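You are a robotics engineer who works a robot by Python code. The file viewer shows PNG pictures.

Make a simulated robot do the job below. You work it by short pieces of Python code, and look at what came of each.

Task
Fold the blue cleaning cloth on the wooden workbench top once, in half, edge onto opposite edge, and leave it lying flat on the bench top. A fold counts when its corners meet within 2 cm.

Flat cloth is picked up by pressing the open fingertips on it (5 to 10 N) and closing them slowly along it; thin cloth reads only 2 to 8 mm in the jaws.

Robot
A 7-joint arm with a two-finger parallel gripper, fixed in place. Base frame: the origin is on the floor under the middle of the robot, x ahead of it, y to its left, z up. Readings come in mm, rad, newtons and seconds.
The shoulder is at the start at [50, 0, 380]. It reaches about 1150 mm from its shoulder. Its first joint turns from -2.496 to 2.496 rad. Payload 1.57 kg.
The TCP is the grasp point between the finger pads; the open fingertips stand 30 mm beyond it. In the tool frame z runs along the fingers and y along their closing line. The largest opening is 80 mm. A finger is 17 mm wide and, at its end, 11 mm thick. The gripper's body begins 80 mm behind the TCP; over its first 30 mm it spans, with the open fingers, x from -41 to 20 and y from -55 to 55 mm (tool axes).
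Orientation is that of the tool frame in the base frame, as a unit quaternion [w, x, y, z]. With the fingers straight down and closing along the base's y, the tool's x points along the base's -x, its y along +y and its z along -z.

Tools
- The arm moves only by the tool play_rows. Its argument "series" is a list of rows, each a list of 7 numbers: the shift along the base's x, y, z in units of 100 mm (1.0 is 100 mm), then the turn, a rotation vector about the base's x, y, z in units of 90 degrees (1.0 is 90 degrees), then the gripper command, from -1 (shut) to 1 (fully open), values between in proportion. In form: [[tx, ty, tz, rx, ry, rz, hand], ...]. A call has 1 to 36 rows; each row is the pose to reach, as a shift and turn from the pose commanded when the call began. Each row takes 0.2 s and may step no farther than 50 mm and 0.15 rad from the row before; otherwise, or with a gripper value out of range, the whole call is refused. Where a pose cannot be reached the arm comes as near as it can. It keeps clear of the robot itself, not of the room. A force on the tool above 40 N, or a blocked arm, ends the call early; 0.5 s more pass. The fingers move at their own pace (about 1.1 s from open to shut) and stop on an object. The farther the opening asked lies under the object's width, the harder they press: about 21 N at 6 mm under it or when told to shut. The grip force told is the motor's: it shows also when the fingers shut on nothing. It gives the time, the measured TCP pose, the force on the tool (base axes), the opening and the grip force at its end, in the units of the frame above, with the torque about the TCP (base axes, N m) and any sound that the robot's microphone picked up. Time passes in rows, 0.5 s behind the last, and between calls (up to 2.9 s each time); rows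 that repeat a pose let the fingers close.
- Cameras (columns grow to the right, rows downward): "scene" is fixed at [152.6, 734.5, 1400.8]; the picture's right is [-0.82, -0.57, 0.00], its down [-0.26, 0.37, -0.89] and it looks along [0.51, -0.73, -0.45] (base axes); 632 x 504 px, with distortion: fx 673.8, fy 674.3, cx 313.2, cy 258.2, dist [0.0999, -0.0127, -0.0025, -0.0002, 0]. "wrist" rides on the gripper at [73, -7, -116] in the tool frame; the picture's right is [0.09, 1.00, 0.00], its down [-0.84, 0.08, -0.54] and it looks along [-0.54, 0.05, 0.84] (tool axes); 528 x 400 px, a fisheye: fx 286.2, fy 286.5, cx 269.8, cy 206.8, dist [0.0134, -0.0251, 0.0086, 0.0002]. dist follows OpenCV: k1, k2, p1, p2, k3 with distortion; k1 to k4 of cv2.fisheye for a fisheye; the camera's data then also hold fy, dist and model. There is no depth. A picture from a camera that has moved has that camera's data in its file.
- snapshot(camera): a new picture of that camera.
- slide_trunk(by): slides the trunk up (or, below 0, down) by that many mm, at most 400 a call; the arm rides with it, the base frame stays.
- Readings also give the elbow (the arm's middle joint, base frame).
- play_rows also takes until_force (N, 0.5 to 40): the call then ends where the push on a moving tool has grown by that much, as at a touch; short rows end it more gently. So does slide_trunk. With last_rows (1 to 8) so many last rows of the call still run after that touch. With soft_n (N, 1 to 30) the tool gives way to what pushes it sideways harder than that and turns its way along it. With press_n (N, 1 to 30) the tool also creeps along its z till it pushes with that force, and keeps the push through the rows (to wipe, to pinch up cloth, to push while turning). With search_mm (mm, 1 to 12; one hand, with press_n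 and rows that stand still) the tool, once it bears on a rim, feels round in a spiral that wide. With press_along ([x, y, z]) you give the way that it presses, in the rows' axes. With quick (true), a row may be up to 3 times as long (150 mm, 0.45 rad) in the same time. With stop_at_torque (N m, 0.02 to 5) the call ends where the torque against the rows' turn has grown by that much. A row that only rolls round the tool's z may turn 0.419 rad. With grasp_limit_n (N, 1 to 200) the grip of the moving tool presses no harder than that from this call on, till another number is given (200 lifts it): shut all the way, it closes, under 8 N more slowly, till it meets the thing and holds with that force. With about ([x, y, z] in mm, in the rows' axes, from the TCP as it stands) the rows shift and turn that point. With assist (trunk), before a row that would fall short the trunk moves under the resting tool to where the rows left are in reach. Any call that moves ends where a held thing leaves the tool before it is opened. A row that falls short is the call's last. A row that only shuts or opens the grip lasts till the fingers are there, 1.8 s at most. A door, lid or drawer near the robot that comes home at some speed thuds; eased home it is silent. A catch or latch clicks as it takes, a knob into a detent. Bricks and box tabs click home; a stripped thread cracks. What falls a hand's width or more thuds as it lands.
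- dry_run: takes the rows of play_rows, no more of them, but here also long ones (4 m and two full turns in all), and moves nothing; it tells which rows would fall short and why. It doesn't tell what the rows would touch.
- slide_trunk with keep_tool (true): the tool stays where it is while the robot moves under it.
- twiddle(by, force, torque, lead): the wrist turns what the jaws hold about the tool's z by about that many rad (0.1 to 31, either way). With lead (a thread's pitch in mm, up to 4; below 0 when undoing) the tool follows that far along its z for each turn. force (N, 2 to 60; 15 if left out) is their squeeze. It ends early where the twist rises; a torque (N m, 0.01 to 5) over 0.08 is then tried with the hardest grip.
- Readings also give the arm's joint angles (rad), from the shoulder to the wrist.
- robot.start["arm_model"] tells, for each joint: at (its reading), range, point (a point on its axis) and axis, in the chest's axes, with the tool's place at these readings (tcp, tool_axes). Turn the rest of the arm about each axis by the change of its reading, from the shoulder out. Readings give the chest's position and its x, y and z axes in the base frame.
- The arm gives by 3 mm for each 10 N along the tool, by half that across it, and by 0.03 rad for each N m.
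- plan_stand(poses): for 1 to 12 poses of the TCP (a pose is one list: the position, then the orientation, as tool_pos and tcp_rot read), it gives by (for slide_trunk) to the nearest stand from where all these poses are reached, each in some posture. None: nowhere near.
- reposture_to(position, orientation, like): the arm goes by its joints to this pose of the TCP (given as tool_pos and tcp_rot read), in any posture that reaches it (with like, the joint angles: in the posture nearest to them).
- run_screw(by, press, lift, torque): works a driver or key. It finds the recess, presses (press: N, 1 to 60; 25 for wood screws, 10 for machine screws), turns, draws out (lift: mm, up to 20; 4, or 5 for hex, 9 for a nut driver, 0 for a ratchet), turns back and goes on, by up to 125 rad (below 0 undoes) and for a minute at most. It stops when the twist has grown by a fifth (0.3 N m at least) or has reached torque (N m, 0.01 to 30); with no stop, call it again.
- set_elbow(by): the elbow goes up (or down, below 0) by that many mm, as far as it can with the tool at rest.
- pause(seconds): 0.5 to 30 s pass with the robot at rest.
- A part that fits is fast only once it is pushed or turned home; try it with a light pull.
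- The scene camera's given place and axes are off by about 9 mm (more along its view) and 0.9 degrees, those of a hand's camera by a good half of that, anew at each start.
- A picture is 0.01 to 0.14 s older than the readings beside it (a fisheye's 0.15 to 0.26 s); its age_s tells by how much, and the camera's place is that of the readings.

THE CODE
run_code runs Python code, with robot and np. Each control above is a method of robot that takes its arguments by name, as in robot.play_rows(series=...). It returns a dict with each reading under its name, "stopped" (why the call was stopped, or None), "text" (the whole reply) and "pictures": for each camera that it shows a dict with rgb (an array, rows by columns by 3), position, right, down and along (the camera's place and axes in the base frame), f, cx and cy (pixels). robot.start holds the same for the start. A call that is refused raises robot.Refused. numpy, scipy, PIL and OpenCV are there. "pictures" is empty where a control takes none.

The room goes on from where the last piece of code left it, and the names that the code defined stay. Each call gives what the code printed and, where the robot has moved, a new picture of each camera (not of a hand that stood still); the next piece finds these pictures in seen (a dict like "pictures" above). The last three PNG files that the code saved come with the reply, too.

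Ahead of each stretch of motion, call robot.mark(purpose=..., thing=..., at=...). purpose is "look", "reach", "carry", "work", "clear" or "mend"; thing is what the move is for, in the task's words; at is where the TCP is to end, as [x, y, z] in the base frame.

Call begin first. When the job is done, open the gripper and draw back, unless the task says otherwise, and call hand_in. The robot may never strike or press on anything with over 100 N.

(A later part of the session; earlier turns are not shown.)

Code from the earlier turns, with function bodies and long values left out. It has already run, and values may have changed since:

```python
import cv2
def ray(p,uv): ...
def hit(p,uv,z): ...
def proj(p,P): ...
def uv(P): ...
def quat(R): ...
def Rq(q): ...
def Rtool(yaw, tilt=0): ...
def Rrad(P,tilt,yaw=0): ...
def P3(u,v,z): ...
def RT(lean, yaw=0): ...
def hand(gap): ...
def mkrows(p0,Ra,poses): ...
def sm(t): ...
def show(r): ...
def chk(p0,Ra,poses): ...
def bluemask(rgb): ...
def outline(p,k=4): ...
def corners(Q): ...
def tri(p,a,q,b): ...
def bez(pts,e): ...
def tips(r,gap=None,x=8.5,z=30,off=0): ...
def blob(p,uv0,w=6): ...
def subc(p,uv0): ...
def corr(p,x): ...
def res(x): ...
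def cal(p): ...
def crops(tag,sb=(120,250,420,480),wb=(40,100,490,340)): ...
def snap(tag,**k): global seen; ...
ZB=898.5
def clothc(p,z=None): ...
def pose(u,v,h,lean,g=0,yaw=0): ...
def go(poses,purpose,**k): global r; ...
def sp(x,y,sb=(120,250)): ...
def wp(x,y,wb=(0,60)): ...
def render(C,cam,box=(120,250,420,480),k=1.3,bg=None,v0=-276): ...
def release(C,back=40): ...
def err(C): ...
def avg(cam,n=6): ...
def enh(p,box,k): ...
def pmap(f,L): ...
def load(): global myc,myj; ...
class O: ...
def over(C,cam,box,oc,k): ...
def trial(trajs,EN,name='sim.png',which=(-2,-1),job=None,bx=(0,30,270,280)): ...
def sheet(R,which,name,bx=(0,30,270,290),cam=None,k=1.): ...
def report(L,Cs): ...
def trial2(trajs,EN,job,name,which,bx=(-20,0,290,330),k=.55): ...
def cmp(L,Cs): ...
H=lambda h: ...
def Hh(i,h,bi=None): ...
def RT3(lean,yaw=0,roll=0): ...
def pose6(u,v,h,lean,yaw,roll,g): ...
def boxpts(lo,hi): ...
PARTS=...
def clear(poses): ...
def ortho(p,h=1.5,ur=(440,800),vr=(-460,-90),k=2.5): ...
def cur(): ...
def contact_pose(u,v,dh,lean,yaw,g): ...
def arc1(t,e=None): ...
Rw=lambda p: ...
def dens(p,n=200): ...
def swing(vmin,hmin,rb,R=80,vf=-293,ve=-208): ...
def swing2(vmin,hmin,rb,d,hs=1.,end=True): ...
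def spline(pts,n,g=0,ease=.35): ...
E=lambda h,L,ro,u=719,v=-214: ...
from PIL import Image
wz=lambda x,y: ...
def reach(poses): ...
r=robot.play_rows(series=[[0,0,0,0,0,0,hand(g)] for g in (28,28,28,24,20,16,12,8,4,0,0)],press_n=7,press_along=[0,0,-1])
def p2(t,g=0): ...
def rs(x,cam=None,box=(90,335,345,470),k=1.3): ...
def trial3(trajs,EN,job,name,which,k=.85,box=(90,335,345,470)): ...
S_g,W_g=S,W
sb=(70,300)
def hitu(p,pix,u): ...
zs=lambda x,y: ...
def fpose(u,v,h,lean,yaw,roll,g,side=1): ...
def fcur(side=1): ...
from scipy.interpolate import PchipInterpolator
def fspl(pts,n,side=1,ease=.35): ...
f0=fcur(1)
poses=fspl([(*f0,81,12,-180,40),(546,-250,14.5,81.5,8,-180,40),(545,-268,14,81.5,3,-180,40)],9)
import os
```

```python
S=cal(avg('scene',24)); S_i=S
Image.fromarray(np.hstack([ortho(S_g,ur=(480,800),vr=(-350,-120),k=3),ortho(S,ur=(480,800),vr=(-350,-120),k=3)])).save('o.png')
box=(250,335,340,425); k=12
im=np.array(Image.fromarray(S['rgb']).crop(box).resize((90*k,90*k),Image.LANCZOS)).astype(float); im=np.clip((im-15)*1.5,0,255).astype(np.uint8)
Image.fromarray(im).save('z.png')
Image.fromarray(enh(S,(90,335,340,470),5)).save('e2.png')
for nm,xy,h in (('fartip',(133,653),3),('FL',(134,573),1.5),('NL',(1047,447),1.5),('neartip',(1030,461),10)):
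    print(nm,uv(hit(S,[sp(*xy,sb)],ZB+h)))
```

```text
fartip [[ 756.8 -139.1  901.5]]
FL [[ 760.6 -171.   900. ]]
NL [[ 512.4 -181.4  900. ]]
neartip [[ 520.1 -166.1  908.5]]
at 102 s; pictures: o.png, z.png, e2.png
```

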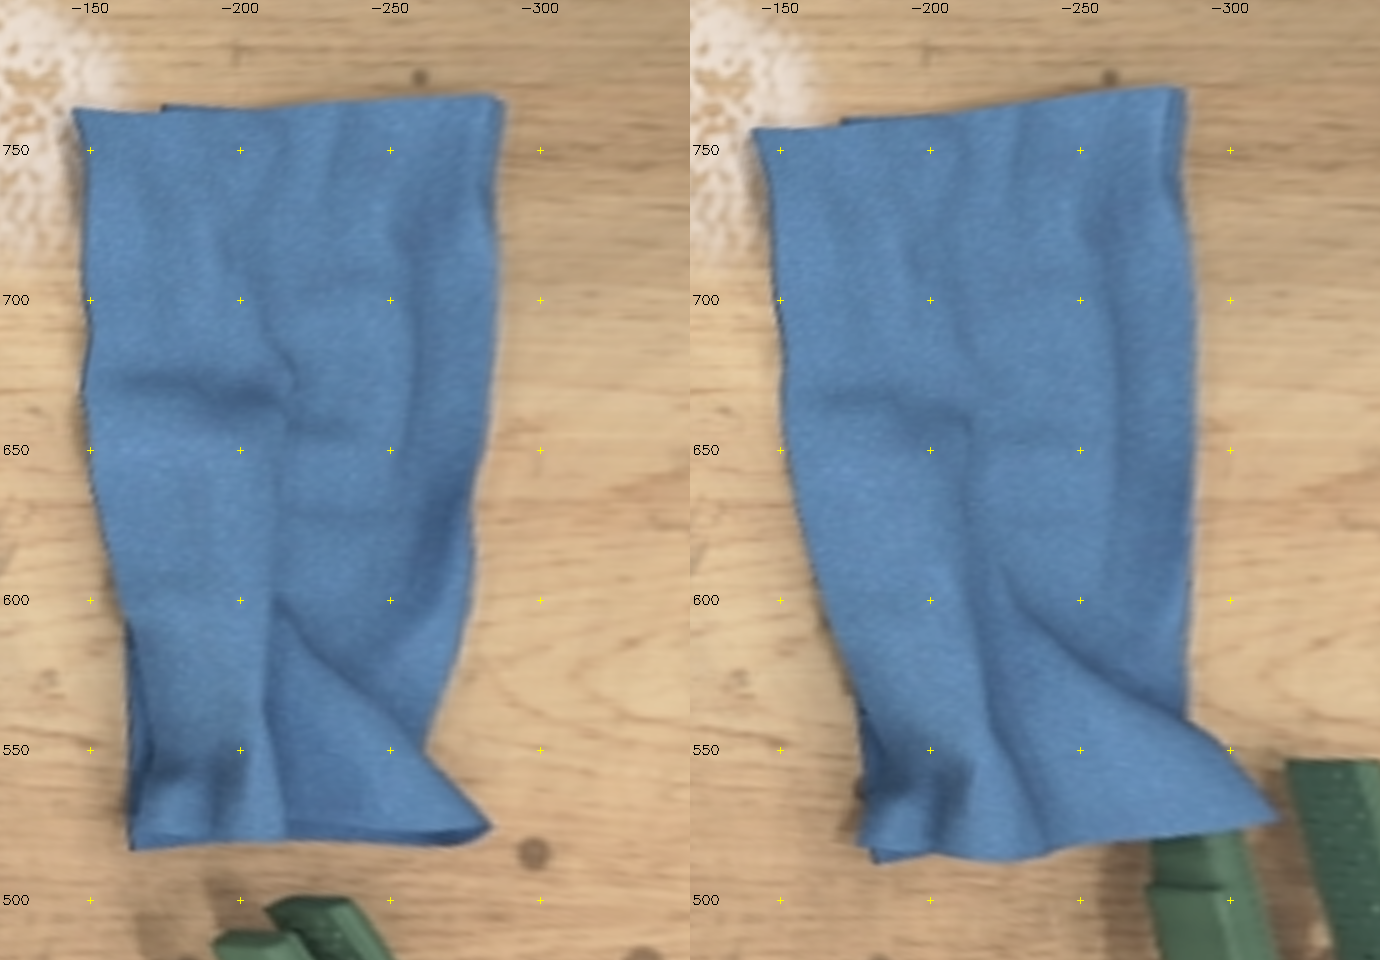

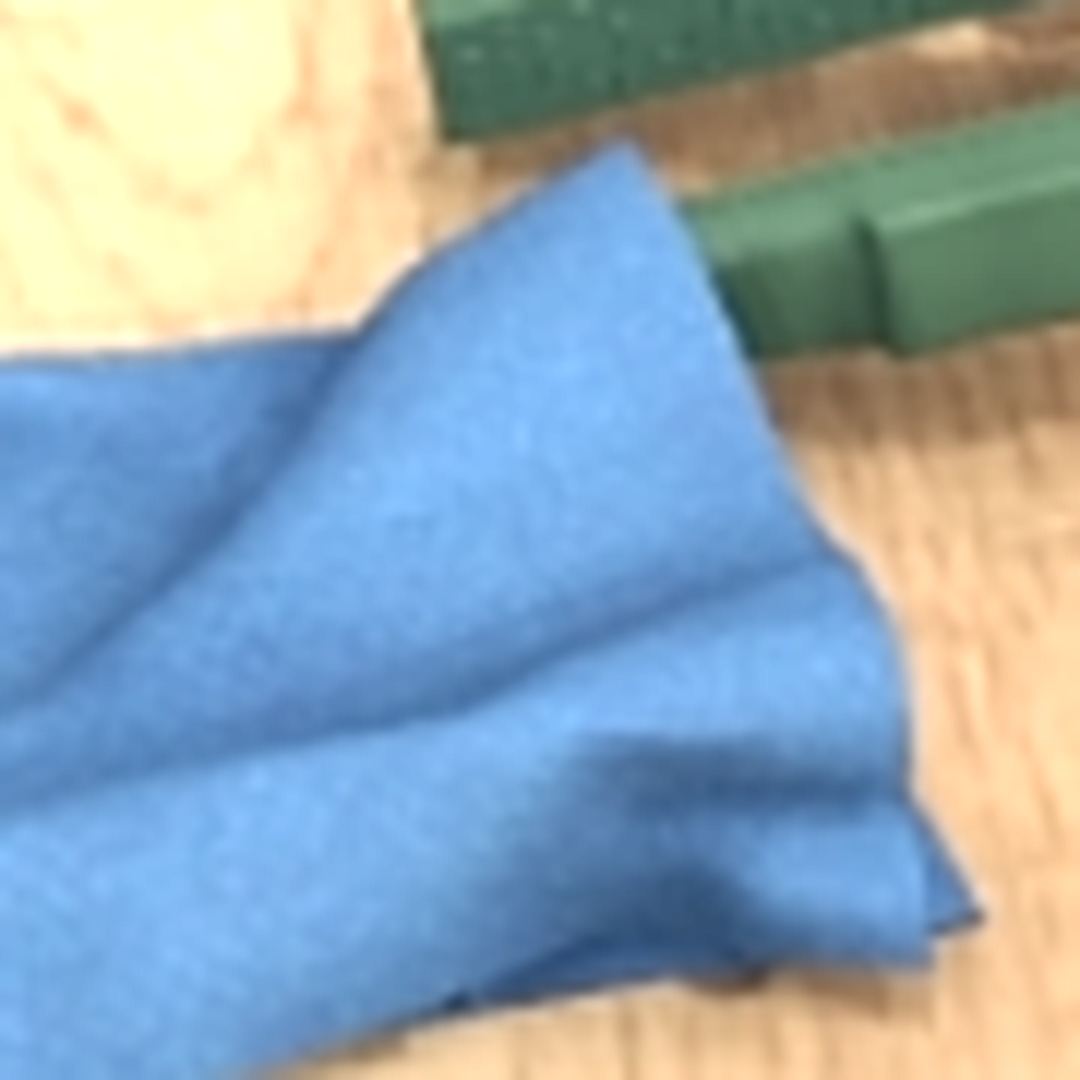

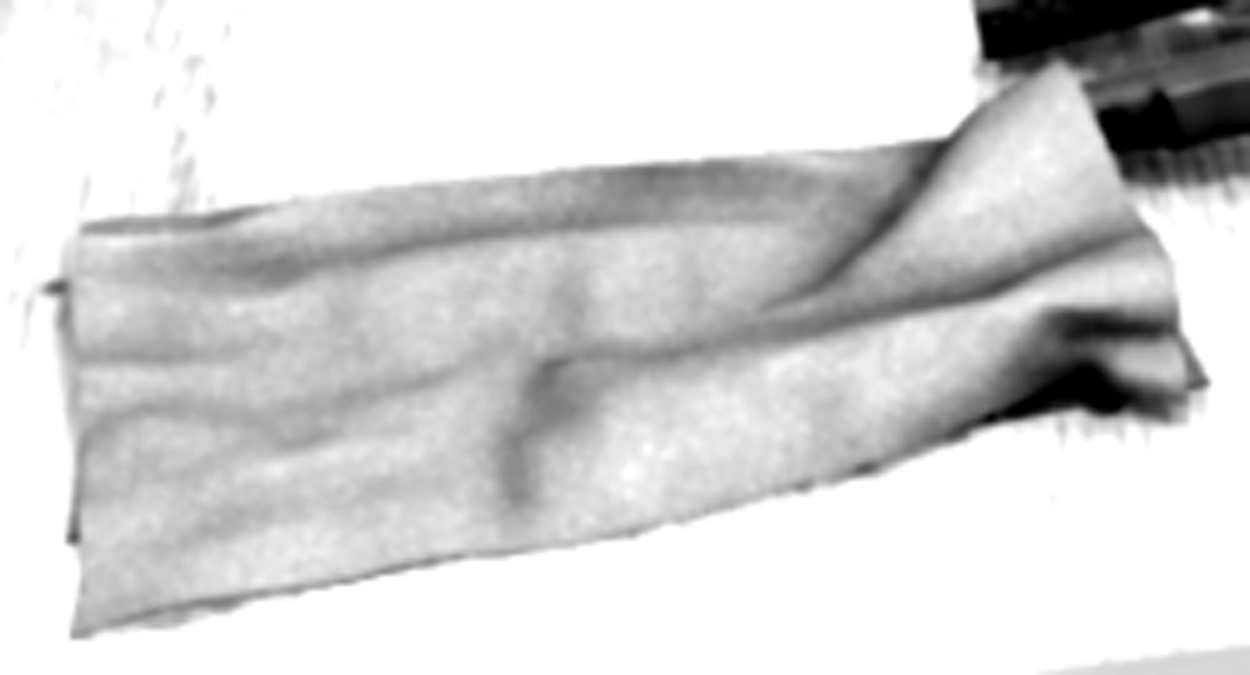

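```python
g0=cur(); print(g0)
def gpose(u,v,h,lean,yaw,roll,g):   # middle between the fingertips
    R=RT3(lean,yaw,roll); return (P3(u,v,ZB+h)-R@np.array([0,0,30]),R,g)
def gcur():
    R=Rq(r['tcp_rot']); return uv(np.array(r['tool_pos'])+R@np.array([0,0,30.]))[0]-[0,0,ZB]
m=gcur(); print(m)
pts=[(m[0]-4,m[1]+1,14,40),(m[0]-13,m[1]+1.5,14.5,40),(m[0]-24,m[1]+1.5,15,40),(513,m[1]+3,15,30),(509,m[1]+10,15,16),(508,-274,15,2),(508,-265,14.5,2),(508,-261,14.5,2),(508,-260,14.5,2)]
poses=[gpose(u,v,h,82,3+3*i/8,-180,g) for i,(u,v,h,g) in enumerate(pts)]
if clear(poses)>8: go(poses,'mend')
print(gcur())
D=snap('j',sb=(200,320,380,440),wb=(130,100,400,260))
```

```text
[ 538.6 -295.    14.3]
[ 546.5 -294.5   13.1]
room {'flask': (171, 'fing'), 'pot': (284, 'fing'), 'bench': (10, 'body'), 'scale': (128, 'body')}
max step 11.00100018460742 0.00903725291330267
t: 104.5
tool_pos: [523.8, 153.5, 917.2]
tcp_rot: [0.594, -0.324, 0.68, 0.283]
contact_force: [-0.3, -0.3, -0.4]
wrist_torque: [0.02, -0.01, -0.02]
finger_gap: 1.4
grip_force: 0.1
joint angles: [-0.126, -0.084, 0.56, 0.517, 0.058, 0.119, -1.136]
elbow: [166.1, -180.8, 952.0]
joints allow a turn about the tool's z of: [4.887, -2.269]
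trunk travel left (down, up): [-200.0, 10.0]
chest position: [-0.1, 0.5, 564.7]
chest axes: [[1.0, 0.0, -0.0005], [0.0, 1.0, -0.0003], [0.0005, 0.0003, 1.0]]
uvz [[ 478.9 -261.8  917.2]] stopped None
grip pt [[ 500.6 -259.6   15.7]]
[ 508.5 -258.8   14.7]
at 105 s; pictures: scene, wrist, s_j.png, w_j.png
```

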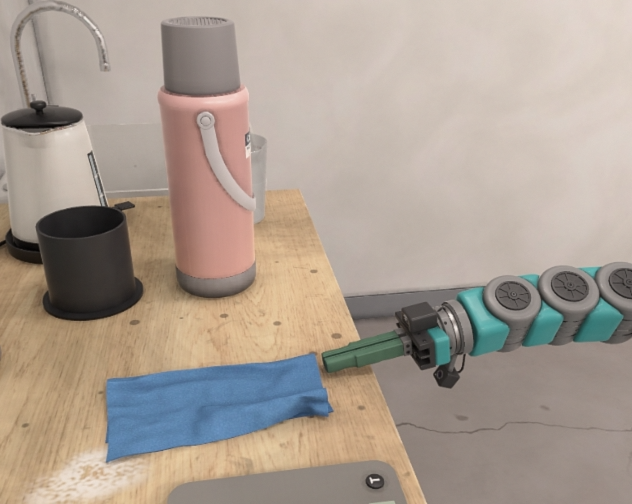

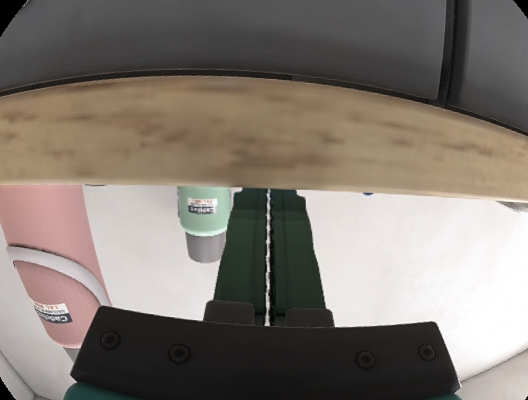

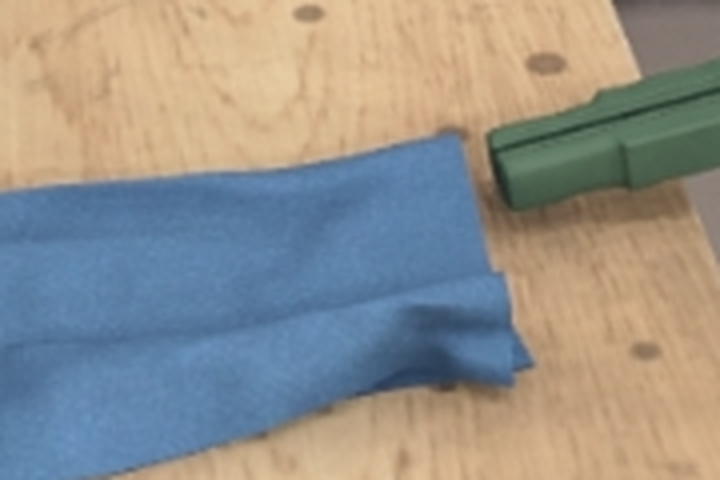

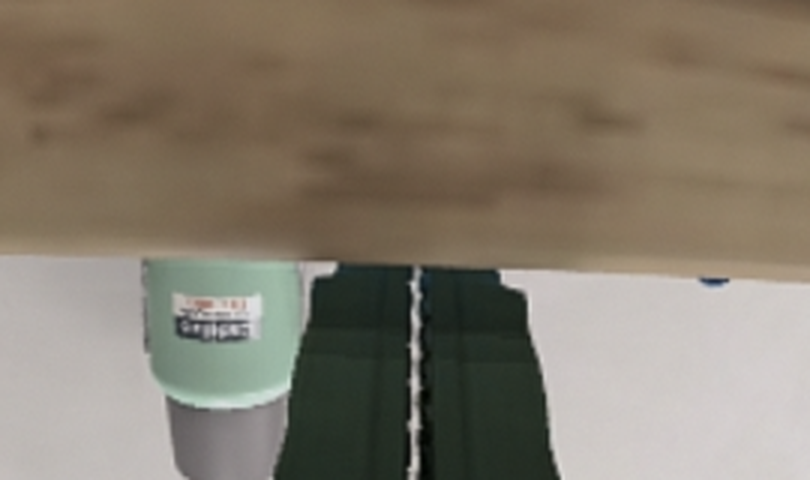

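```python
S=cal(avg('scene',24)); W=cal(avg('wrist',8)); S_j,W_j=S,W
Image.fromarray(ortho(S,ur=(480,800),vr=(-370,-110),k=3.5)).save('o.png')
box=(250,335,340,425); k=12
im=np.array(Image.fromarray(S['rgb']).crop(box).resize((90*k,90*k),Image.LANCZOS)).astype(float); im=np.clip((im-15)*1.5,0,255).astype(np.uint8)
Image.fromarray(im).save('z.png')
Image.fromarray(enh(S,(90,335,340,470),5)).save('e2.png')
sb2=(200,320)
print(uv(W['position'])-[0,0,ZB])
print('hump',tri(S,sp(497,272,sb2),W,wp(714,283,(130,100)))-[0,0,ZB])
for nm,xy,h in (('NL',(535,366),1.5),('neartip',(514,385),4),('neartip',(514,385),12),('apex',(455,135),12)):
    print(nm,uv(hit(S,[sp(*xy,sb2)],ZB+h)))
```

```text
[[ 358.2 -278.5  -34.6]]
hump [[ 520.1 -188.3   30.4]
 [ 520.  -187.6   29.4]]
NL [[ 510.1 -181.5  900. ]]
neartip [[ 518.  -171.4  902.5]]
neartip [[ 519.8 -161.9  910.5]]
apex [[ 517.  -282.9  910.5]]
at 105 s; pictures: o.png, z.png, e2.png
```

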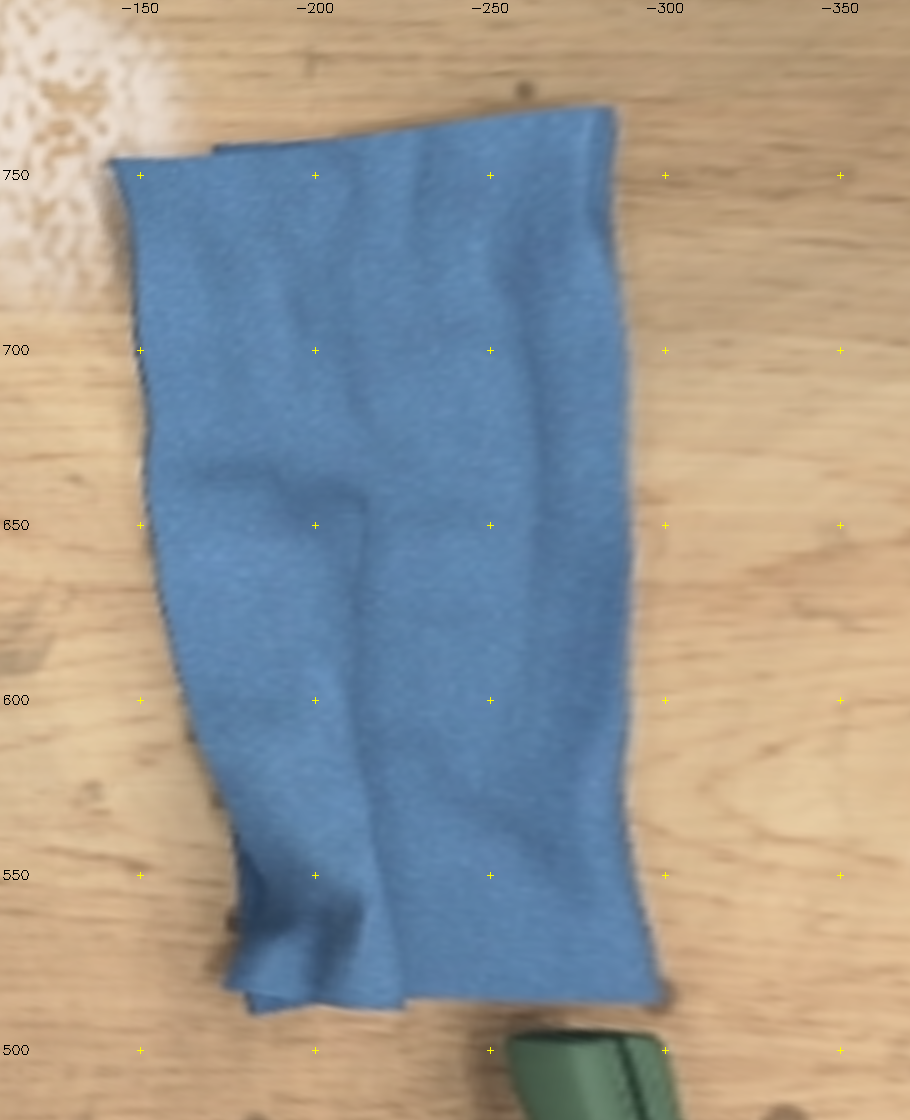

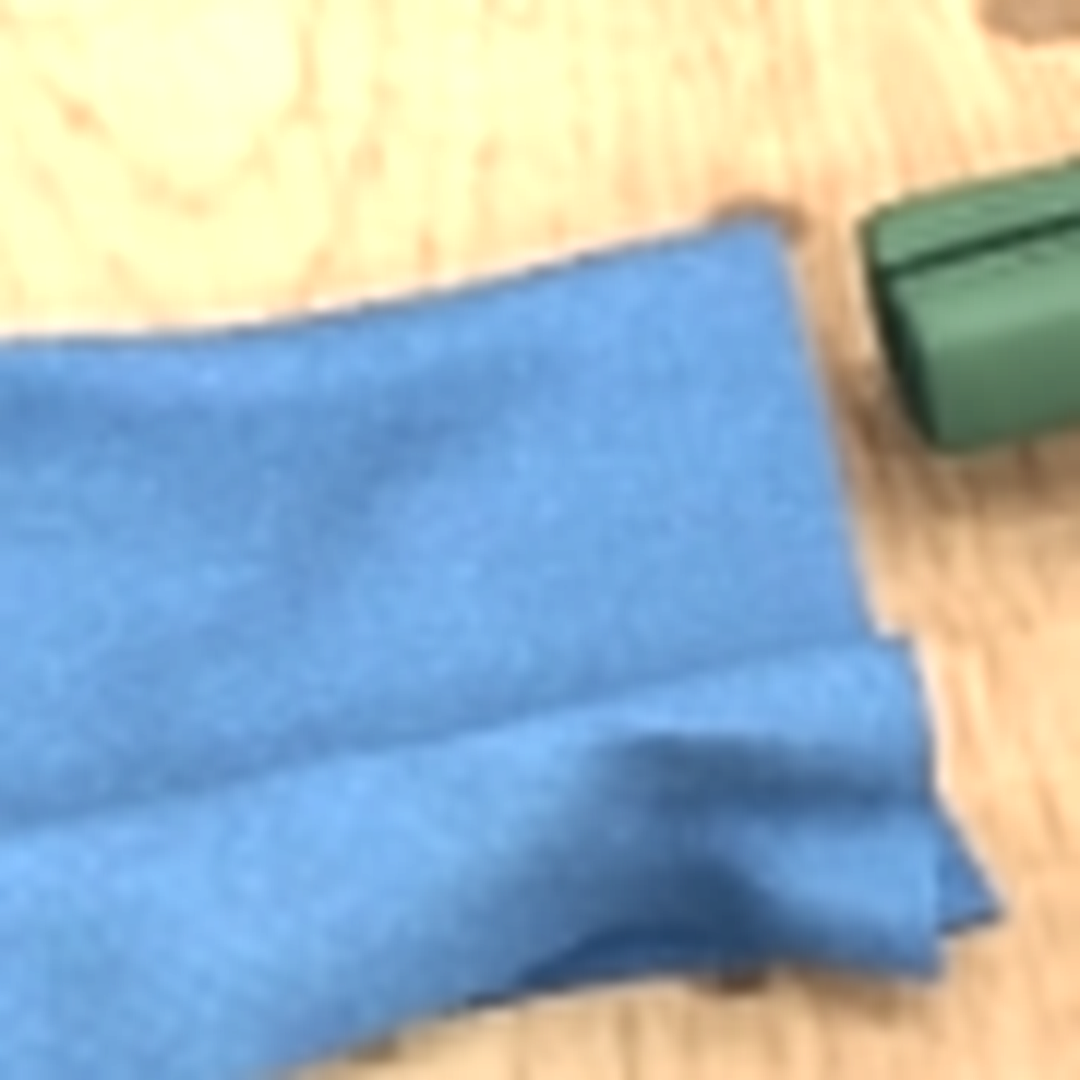

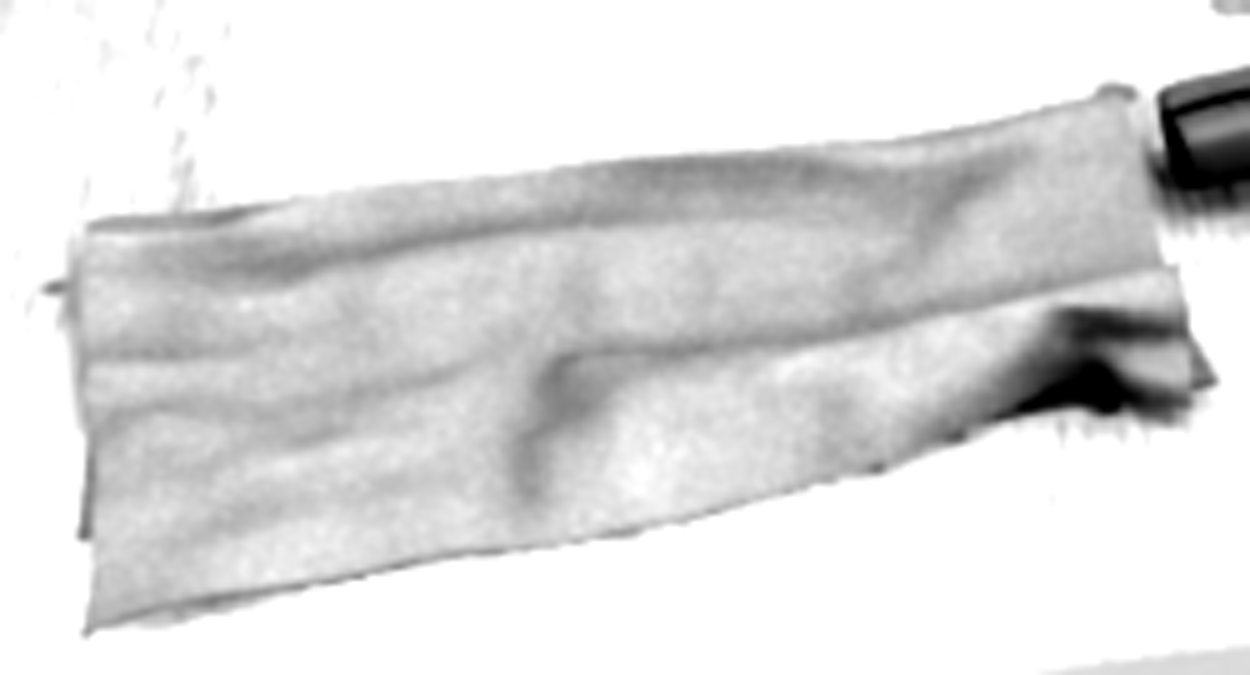

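```python
def lpose(u,v,h,lean,yaw,tilt,g,flip=True):
    # lower tip edge of the LEFT finger at (u,v,h); tilt>0 lifts the right finger
    R=RT3(lean,yaw,(-180 if flip else 0)-tilt); s=1 if flip else -1
    return (P3(u,v,ZB+h)-R@np.array([8.5*s,s*(g/2+5.5),30]),R,g)
def edges(q=None,flip=True):
    s=1 if flip else -1
    if q is None: q=(np.array(r['tool_pos']),Rq(r['tcp_rot']),r['finger_gap'])
    P,R,g=q; return uv(np.array([P+R@[8.5*s,k*s*(g/2+5.5),30] for k in (1,-1)]))-[0,0,ZB]
print(edges()); print(edges(lpose(518.5,-191,2.5,80,9.5,2,50))); print(edges(lpose(700,-191,2.5,55,0,2,50,False),False))
e0=edges()[0]
key=[(*e0,82,6,0,2),(503,-222,9,81,8,4,26),(503,-198,10,80,9.5,7,46),(510,-191.5,9,80,9.5,7,50),(518.5,-191,7,80,9.5,5,50),(518.5,-191,5,80,9.5,2,50)]
def lspl(pts,n,flip=True,ease=.35):
    pts=np.array(pts,float); l=np.r_[0,np.cumsum(np.linalg.norm(np.diff(pts[:,:6],axis=0)*[1,1,2,1,1,2],axis=1))]; l/=l[-1]
    cs=PchipInterpolator(l,pts); t=np.linspace(0,1,n+1)[1:]; t=(1-ease)*t+ease*sm(t); return [lpose(*q,flip) for q in cs(t)]
poses=lspl(key,12)
for q in poses: print(edges(q).round(1).ravel(),round(q[2]))
clear(poses); print(reach(poses+[lpose(518.5,-191,2.5,80,6.6,1.4,80)]))
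```

```text
[[ 506.7 -252.7    6.2]
 [ 508.  -265.     6.2]]
[[ 518.5 -191.     2.5]
 [ 528.9 -251.1    4.6]]
[[ 700.  -191.     2.5]
 [ 701.2 -252.     4.2]]
[ 505.8 -247.9    6.8  507.7 -264.4    7. ] 6
[ 504.8 -242.1    7.4  507.3 -263.     7.9] 10
[ 503.9 -235.4    8.   507.3 -261.5    9.1] 15
[ 503.2 -228.2    8.6  507.7 -259.9   10.4] 21
[ 503.  -220.5    9.1  508.8 -258.2   11.8] 27
[ 503.  -212.1    9.5  510.6 -256.7   13.8] 34
[ 503.  -203.9    9.9  512.4 -255.2   15.8] 41
[ 503.2 -197.    10.   513.8 -253.3   16.9] 47
[ 509.2 -191.7    9.1  520.5 -251.1   16.4] 50
[ 516.2 -191.1    7.9  527.3 -250.7   14.3] 50
[ 518.5 -191.     6.5  529.3 -250.9   11. ] 50
[ 518.5 -191.     5.   528.9 -251.1    7.1] 50
room {'flask': (231, 'fing'), 'pot': (327, 'fing'), 'bench': (13, 'fing'), 'scale': (90, 'body')}
every row is in reach
at 105 s; pictures: scene, wrist
```

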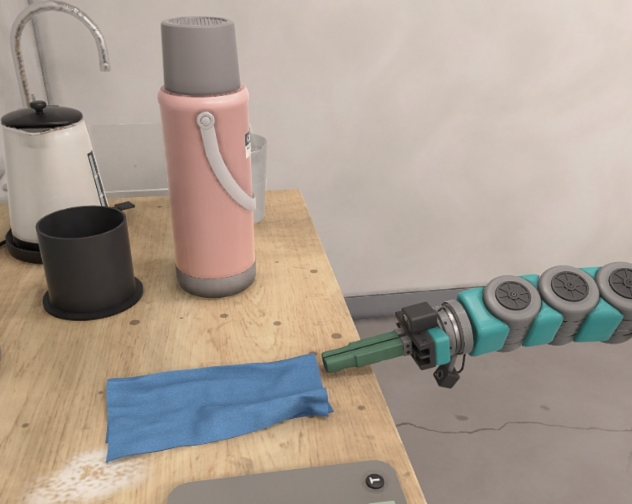

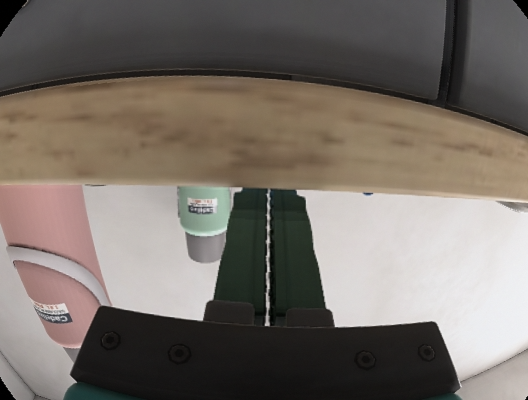

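```python
if clear(poses)>8: go(poses,'mend')
e=edges(); print(e)
poses=[lpose(518.5,-191,h,80,9.5,2,50) for h in np.linspace(e[0,2],-1.5,7)[1:]]
go(poses,'mend',until_force=3); print(edges())
def split(flip=True):
    R=Rq(r['tcp_rot']); p=np.array(r['tool_pos']); s=1 if flip else -1; g=r['finger_gap']
    F=np.array(r.get('mean_force',r['contact_force'])); T=np.array(r['wrist_torque']); mid=R@[8.5*s,0,30]; y=R@[0,s,0]
    ax=np.cross(y,[0,0,1]); d=(T-np.cross(mid/1000,F))@ax/((g/2+5.5)/1000)
    print('N left %.1f right %.1f'%((F[2]+d)/2,(F[2]-d)/2),F)
split(); print([k for k in r])
D=snap('k',sb=(220,330,380,440),wb=(130,100,400,260)); os.remove('w_k.png')
```

```text
room {'flask': (231, 'fing'), 'pot': (327, 'fing'), 'bench': (13, 'fing'), 'scale': (90, 'body')}
max step 7.401417777709522 0.04080007031097966
t: 107.4
tool_pos: [508.9, 191.8, 918.2]
tcp_rot: [0.576, -0.363, 0.675, 0.285]
contact_force: [-0.2, 0.5, 0.5]
wrist_torque: [0.01, 0.0, 0.02]
finger_gap: 49.5
grip_force: 0.2
joint angles: [-0.227, -0.087, 0.517, 0.51, 0.072, 0.122, -1.114]
elbow: [177.9, -163.2, 967.2]
joints allow a turn about the tool's z of: [4.887, -2.443]
trunk travel left (down, up): [-200.0, 10.0]
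chest position: [-0.2, 0.6, 564.7]
chest axes: [[1.0, 0.0, -0.0004], [0.0, 1.0, -0.0005], [0.0004, 0.0005, 1.0]]
uvz [[ 495.5 -224.2  918.2]] stopped None
grip pt [[ 516.8 -220.6   15.9]]
[[ 518.  -190.1    5.1]
 [ 528.4 -249.6    7.1]]
max step 1.6584727835976547 0.0019134327187164382
t: 108.7
tool_pos: [511.7, 191.3, 916.5]
tcp_rot: [0.577, -0.362, 0.675, 0.285]
contact_force: [-1.2, 0.3, 1.6]
wrist_torque: [0.06, 0.01, 0.0]
finger_gap: 49.5
grip_force: 0.1
joint angles: [-0.223, -0.086, 0.522, 0.511, 0.066, 0.122, -1.117]
elbow: [176.8, -162.2, 964.6]
joints allow a turn about the tool's z of: [4.887, -2.443]
trunk travel left (down, up): [-201.0, 9.0]
chest position: [-0.3, 0.5, 564.7]
chest axes: [[1.0, 0.0, -0.0002], [0.0, 1.0, -0.0003], [0.0002, 0.0003, 1.0]]
stopped in row 4: the force on the tool changed by as much as was asked; the commanded pose now lies on the row's line, as far along as the tool got
uvz [[ 497.1 -226.6  916.5]] stopped stopped in row 4: the force on the tool changed by as much as was asked; the commanded pose now lies on the row's line, as far along as the tool got
grip pt [[ 518.5 -223.    14.2]]
[[ 519.7 -192.4    3.5]
 [ 530.  -252.     5.5]]
N left 1.3 right 0.3 [-1.2  0.3  1.6]
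['stopped', 'text', 't', 'tool_pos', 'tcp_rot', 'contact_force', 'wrist_torque', 'finger_gap', 'grip_force', 'joint angles', 'elbow', "joints allow a turn about the tool's z of", 'trunk travel left (down, up)', 'chest position', 'chest axes', 'stopped in row 4', 'pictures']
at 109 s; pictures: scene, wrist, s_k.png
```

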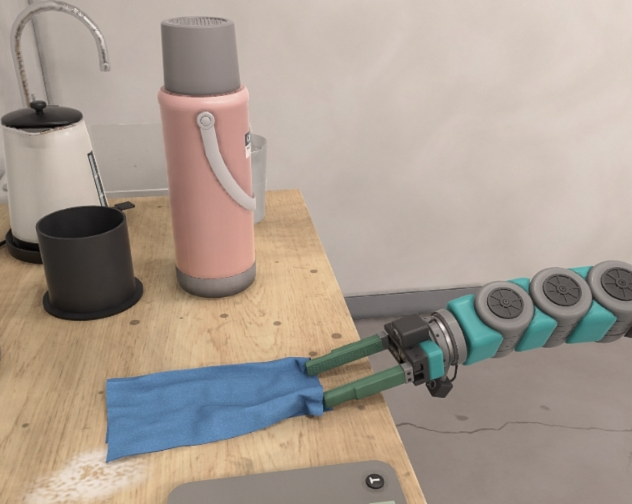

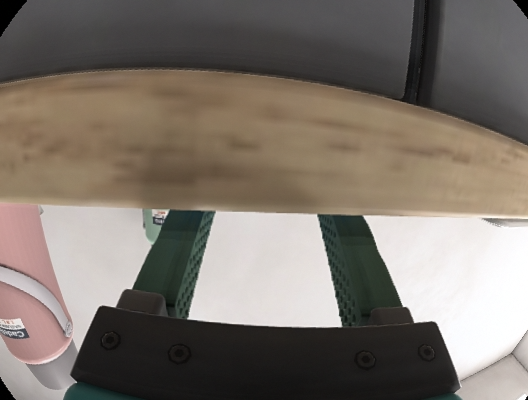

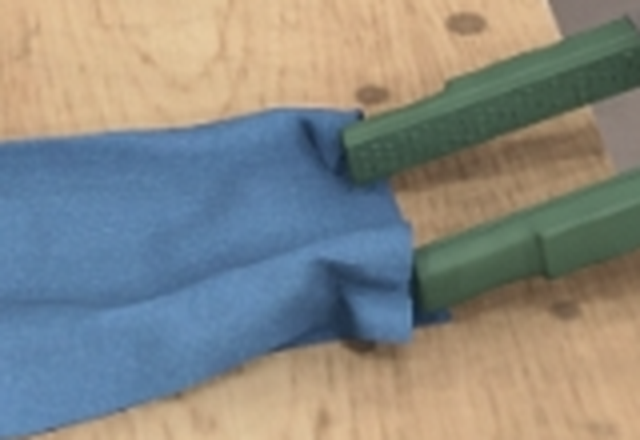

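```python
S=cal(avg('scene',24)); S_k=S
def zoom(S,box,k,name='z.png',marks=()):
    im=np.array(Image.fromarray(S['rgb']).crop(box).resize(((box[2]-box[0])*k,(box[3]-box[1])*k),Image.LANCZOS)).astype(float); im=np.clip((im-15)*1.5,0,255).astype(np.uint8)
    for m in marks:
        q=(proj(S,P3(m[0],m[1],ZB+m[2]).reshape(1,3))[0]-box[:2]+.5)*k; cv2.circle(im,tuple(int(x) for x in q),4,(255,0,0),-1)
    Image.fromarray(im).save(name)
zoom(S,(255,340,345,430),12,marks=edges())
Image.fromarray(np.hstack([ortho(S_j,ur=(480,800),vr=(-350,-120),k=3),ortho(S,ur=(480,800),vr=(-350,-120),k=3)])).save('o.png')
```

```text
at 109 s; pictures: z.png, o.png
```

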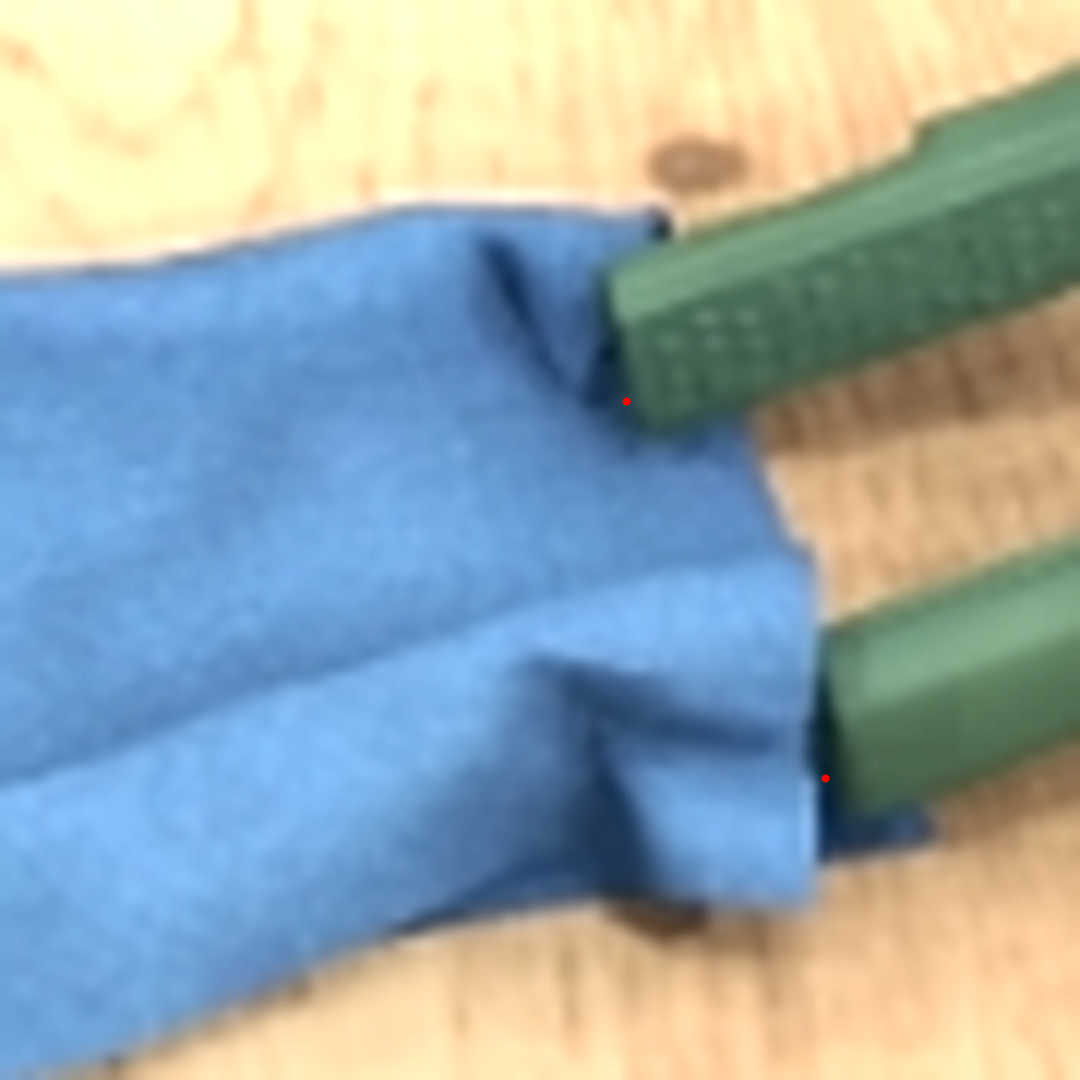

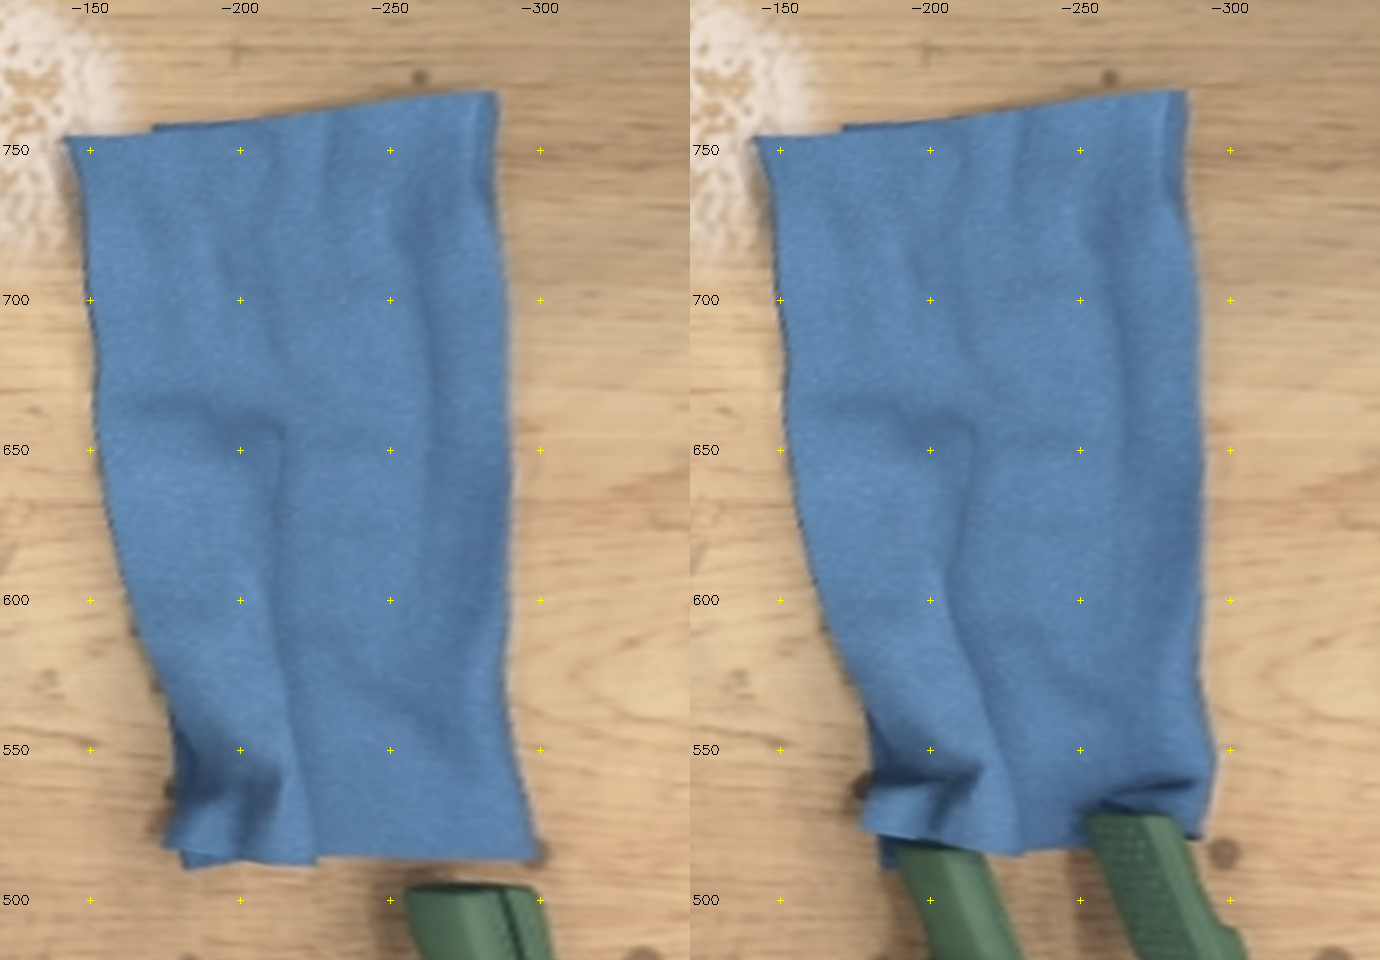

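```python
def spread(gaps,anchor,yaw0,yaw1,dh,lean,flip=True,press=6,lead=3,lag=1):
    # left fingertip stays at anchor; the hand's shift lags the gripper's order by `lag` rows
    g0=r['finger_gap']; gs=[g0]*lead+list(gaps)+[gaps[-1]]*lag; gm=[g0]*(lead+lag)+list(gaps); poses=[]
    for g,m in zip(gs,gm):
        t=(m-g0)/(gaps[-1]-g0); P,R,_=lpose(*anchor,lean,yaw0+(yaw1-yaw0)*t,np.degrees(np.arcsin((dh(t) if callable(dh) else dh)/(m+11))),m,flip); poses.append((P,R,g))
    return poses
e=edges(); yaw0=np.degrees(np.arctan2(e[1,0]-e[0,0],e[0,1]-e[1,1]))-0.3; print(yaw0)
poses=spread([53,57,61,65],e[0],yaw0,6.5,2.0,80,lead=4)
print(edges(poses[0]),edges(poses[-1]))
if clear(poses)>8: go(poses,'mend',press_n=6,press_along=[0,0,-1])
print(edges()); split()
S=cal(avg('scene',12)); zoom(S,(255,340,345,430),12,marks=edges())
```

```text
9.521591602824577
[[ 519.7 -192.4    3.5]
 [ 530.  -252.     5.4]] [[ 519.7 -192.4    3.5]
 [ 528.6 -267.9    5.4]]
room {'flask': (219, 'fing'), 'pot': (320, 'fing'), 'bench': (11, 'fing'), 'scale': (95, 'body')}
max step 1.7083388959052122 0.014046084353389342
t: 110.8
tool_pos: [511.6, 186.0, 915.5]
tcp_rot: [0.581, -0.34, 0.686, 0.276]
contact_force: [-0.8, 0.8, 5.3]
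wrist_torque: [0.24, 0.0, 0.05]
finger_gap: 64.8
grip_force: 0.1
joint angles: [-0.202, -0.089, 0.508, 0.522, 0.084, 0.103, -1.087]
elbow: [168.5, -158.1, 968.5]
joints allow a turn about the tool's z of: [4.887, -2.618]
trunk travel left (down, up): [-201.0, 9.0]
chest position: [-0.6, 0.6, 564.7]
chest axes: [[1.0, 0.0002, 0.0003], [-0.0002, 1.0, -0.0004], [-0.0003, 0.0004, 1.0]]
uvz [[ 493.3 -230.2  915.5]] stopped None
grip pt [[ 514.8 -227.7   13.2]]
[[ 516.6 -189.4    2.8]
 [ 525.8 -264.7    4.1]]
N left 4.4 right 0.9 [-0.8  0.8  5.3]
at 111 s; pictures: scene, wrist, z.png
```

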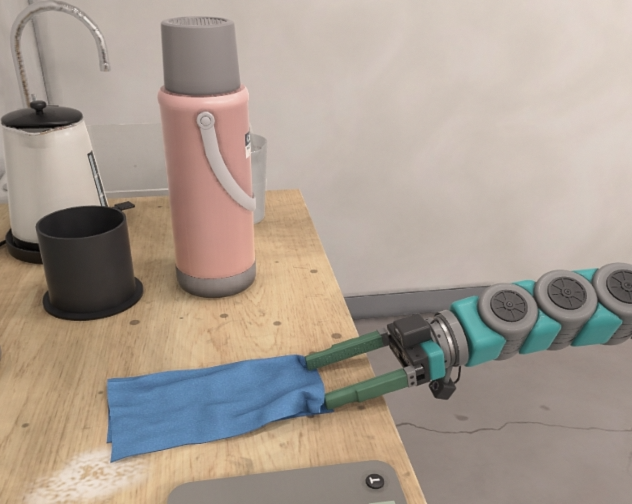

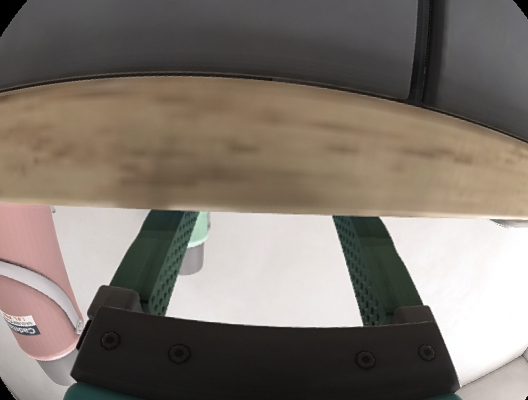

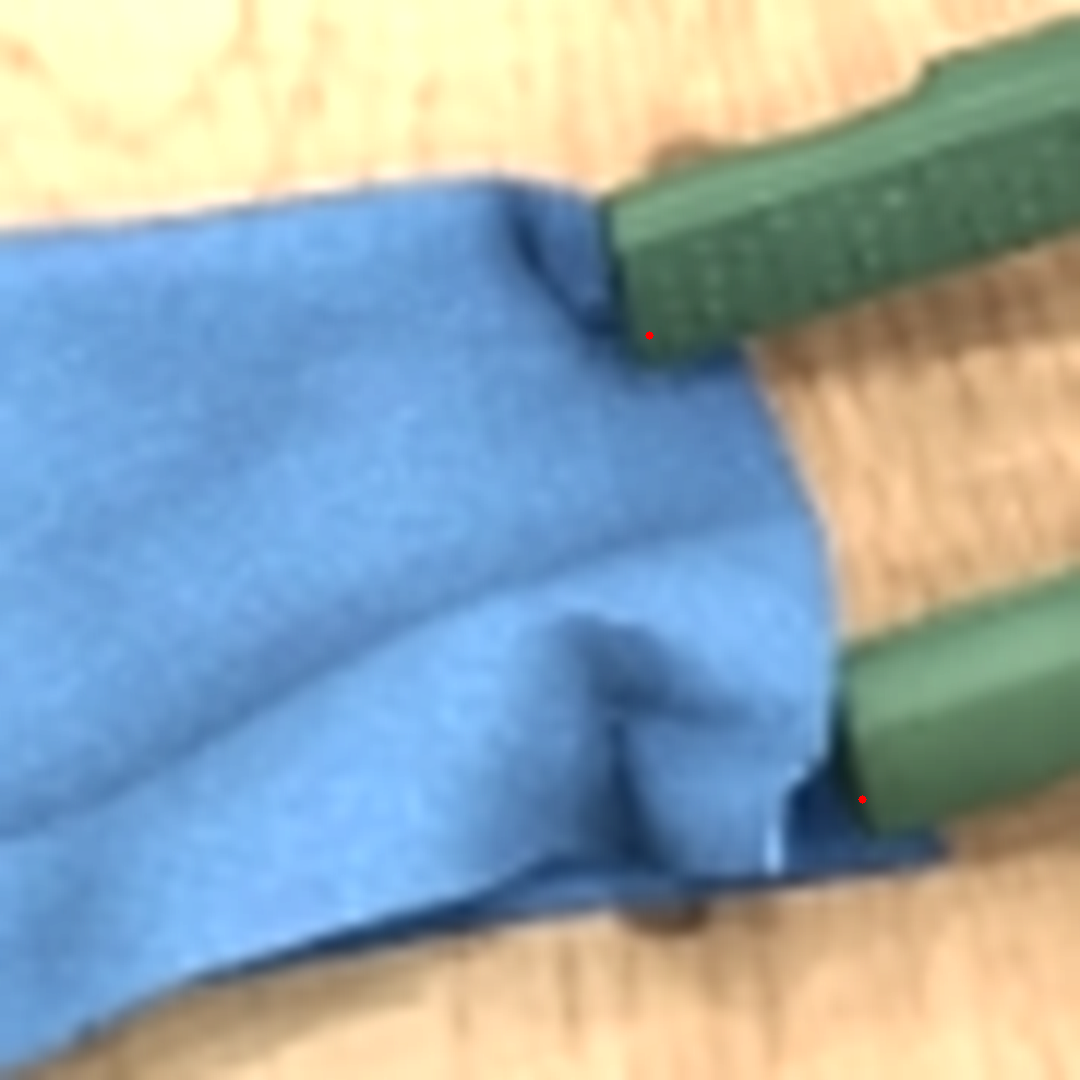

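```python
e=edges(); yaw0=np.degrees(np.arctan2(e[1,0]-e[0,0],e[0,1]-e[1,1]))-0.2; print(yaw0)
poses=spread([68.5,72.5,76.5,80],e[0],yaw0,3.5,e[1,2]-e[0,2],80,lead=0)
print(edges(poses[0]),edges(poses[-1]))
if clear(poses)>8: go(poses,'mend',press_n=6,press_along=[0,0,-1])
print(edges()); split()
S=cal(avg('scene',16)); zoom(S,(255,340,345,430),12,marks=edges()); S_l=S
Image.fromarray(np.hstack([ortho(S_j,ur=(480,800),vr=(-350,-120),k=3),ortho(S,ur=(480,800),vr=(-350,-120),k=3)])).save('o.png')
```

```text
6.738619922842539
[[ 516.4 -187.6    2.8]
 [ 525.9 -266.5    4.1]] [[ 516.6 -189.4    2.8]
 [ 522.4 -280.3    4.1]]
room {'flask': (214, 'fing'), 'pot': (320, 'fing'), 'bench': (11, 'fing'), 'scale': (92, 'fing')}
max step 1.7117684860900566 0.01502319705789819
t: 112.3
tool_pos: [516.4, 180.6, 914.9]
tcp_rot: [0.589, -0.319, 0.697, 0.257]
contact_force: [-0.5, 0.4, 5.0]
wrist_torque: [0.25, 0.04, 0.04]
finger_gap: 79.8
grip_force: 0.0
joint angles: [-0.185, -0.093, 0.485, 0.531, 0.099, 0.08, -1.058]
elbow: [163.3, -155.6, 975.0]
joints allow a turn about the tool's z of: [4.887, -2.793]
trunk travel left (down, up): [-201.0, 9.0]
chest position: [-0.6, 0.5, 564.7]
chest axes: [[1.0, 0.0001, 0.0003], [-0.0001, 1.0, -0.0004], [-0.0003, 0.0004, 1.0]]
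uvz [[ 492.9 -237.4  914.9]] stopped None
grip pt [[ 514.5 -236.3   12.6]]
[[ 518.2 -190.7    2. ]
 [ 523.5 -281.4    3.6]]
N left 4.6 right 0.4 [-0.5  0.4  5. ]
at 112 s; pictures: scene, wrist, z.png, o.png
```

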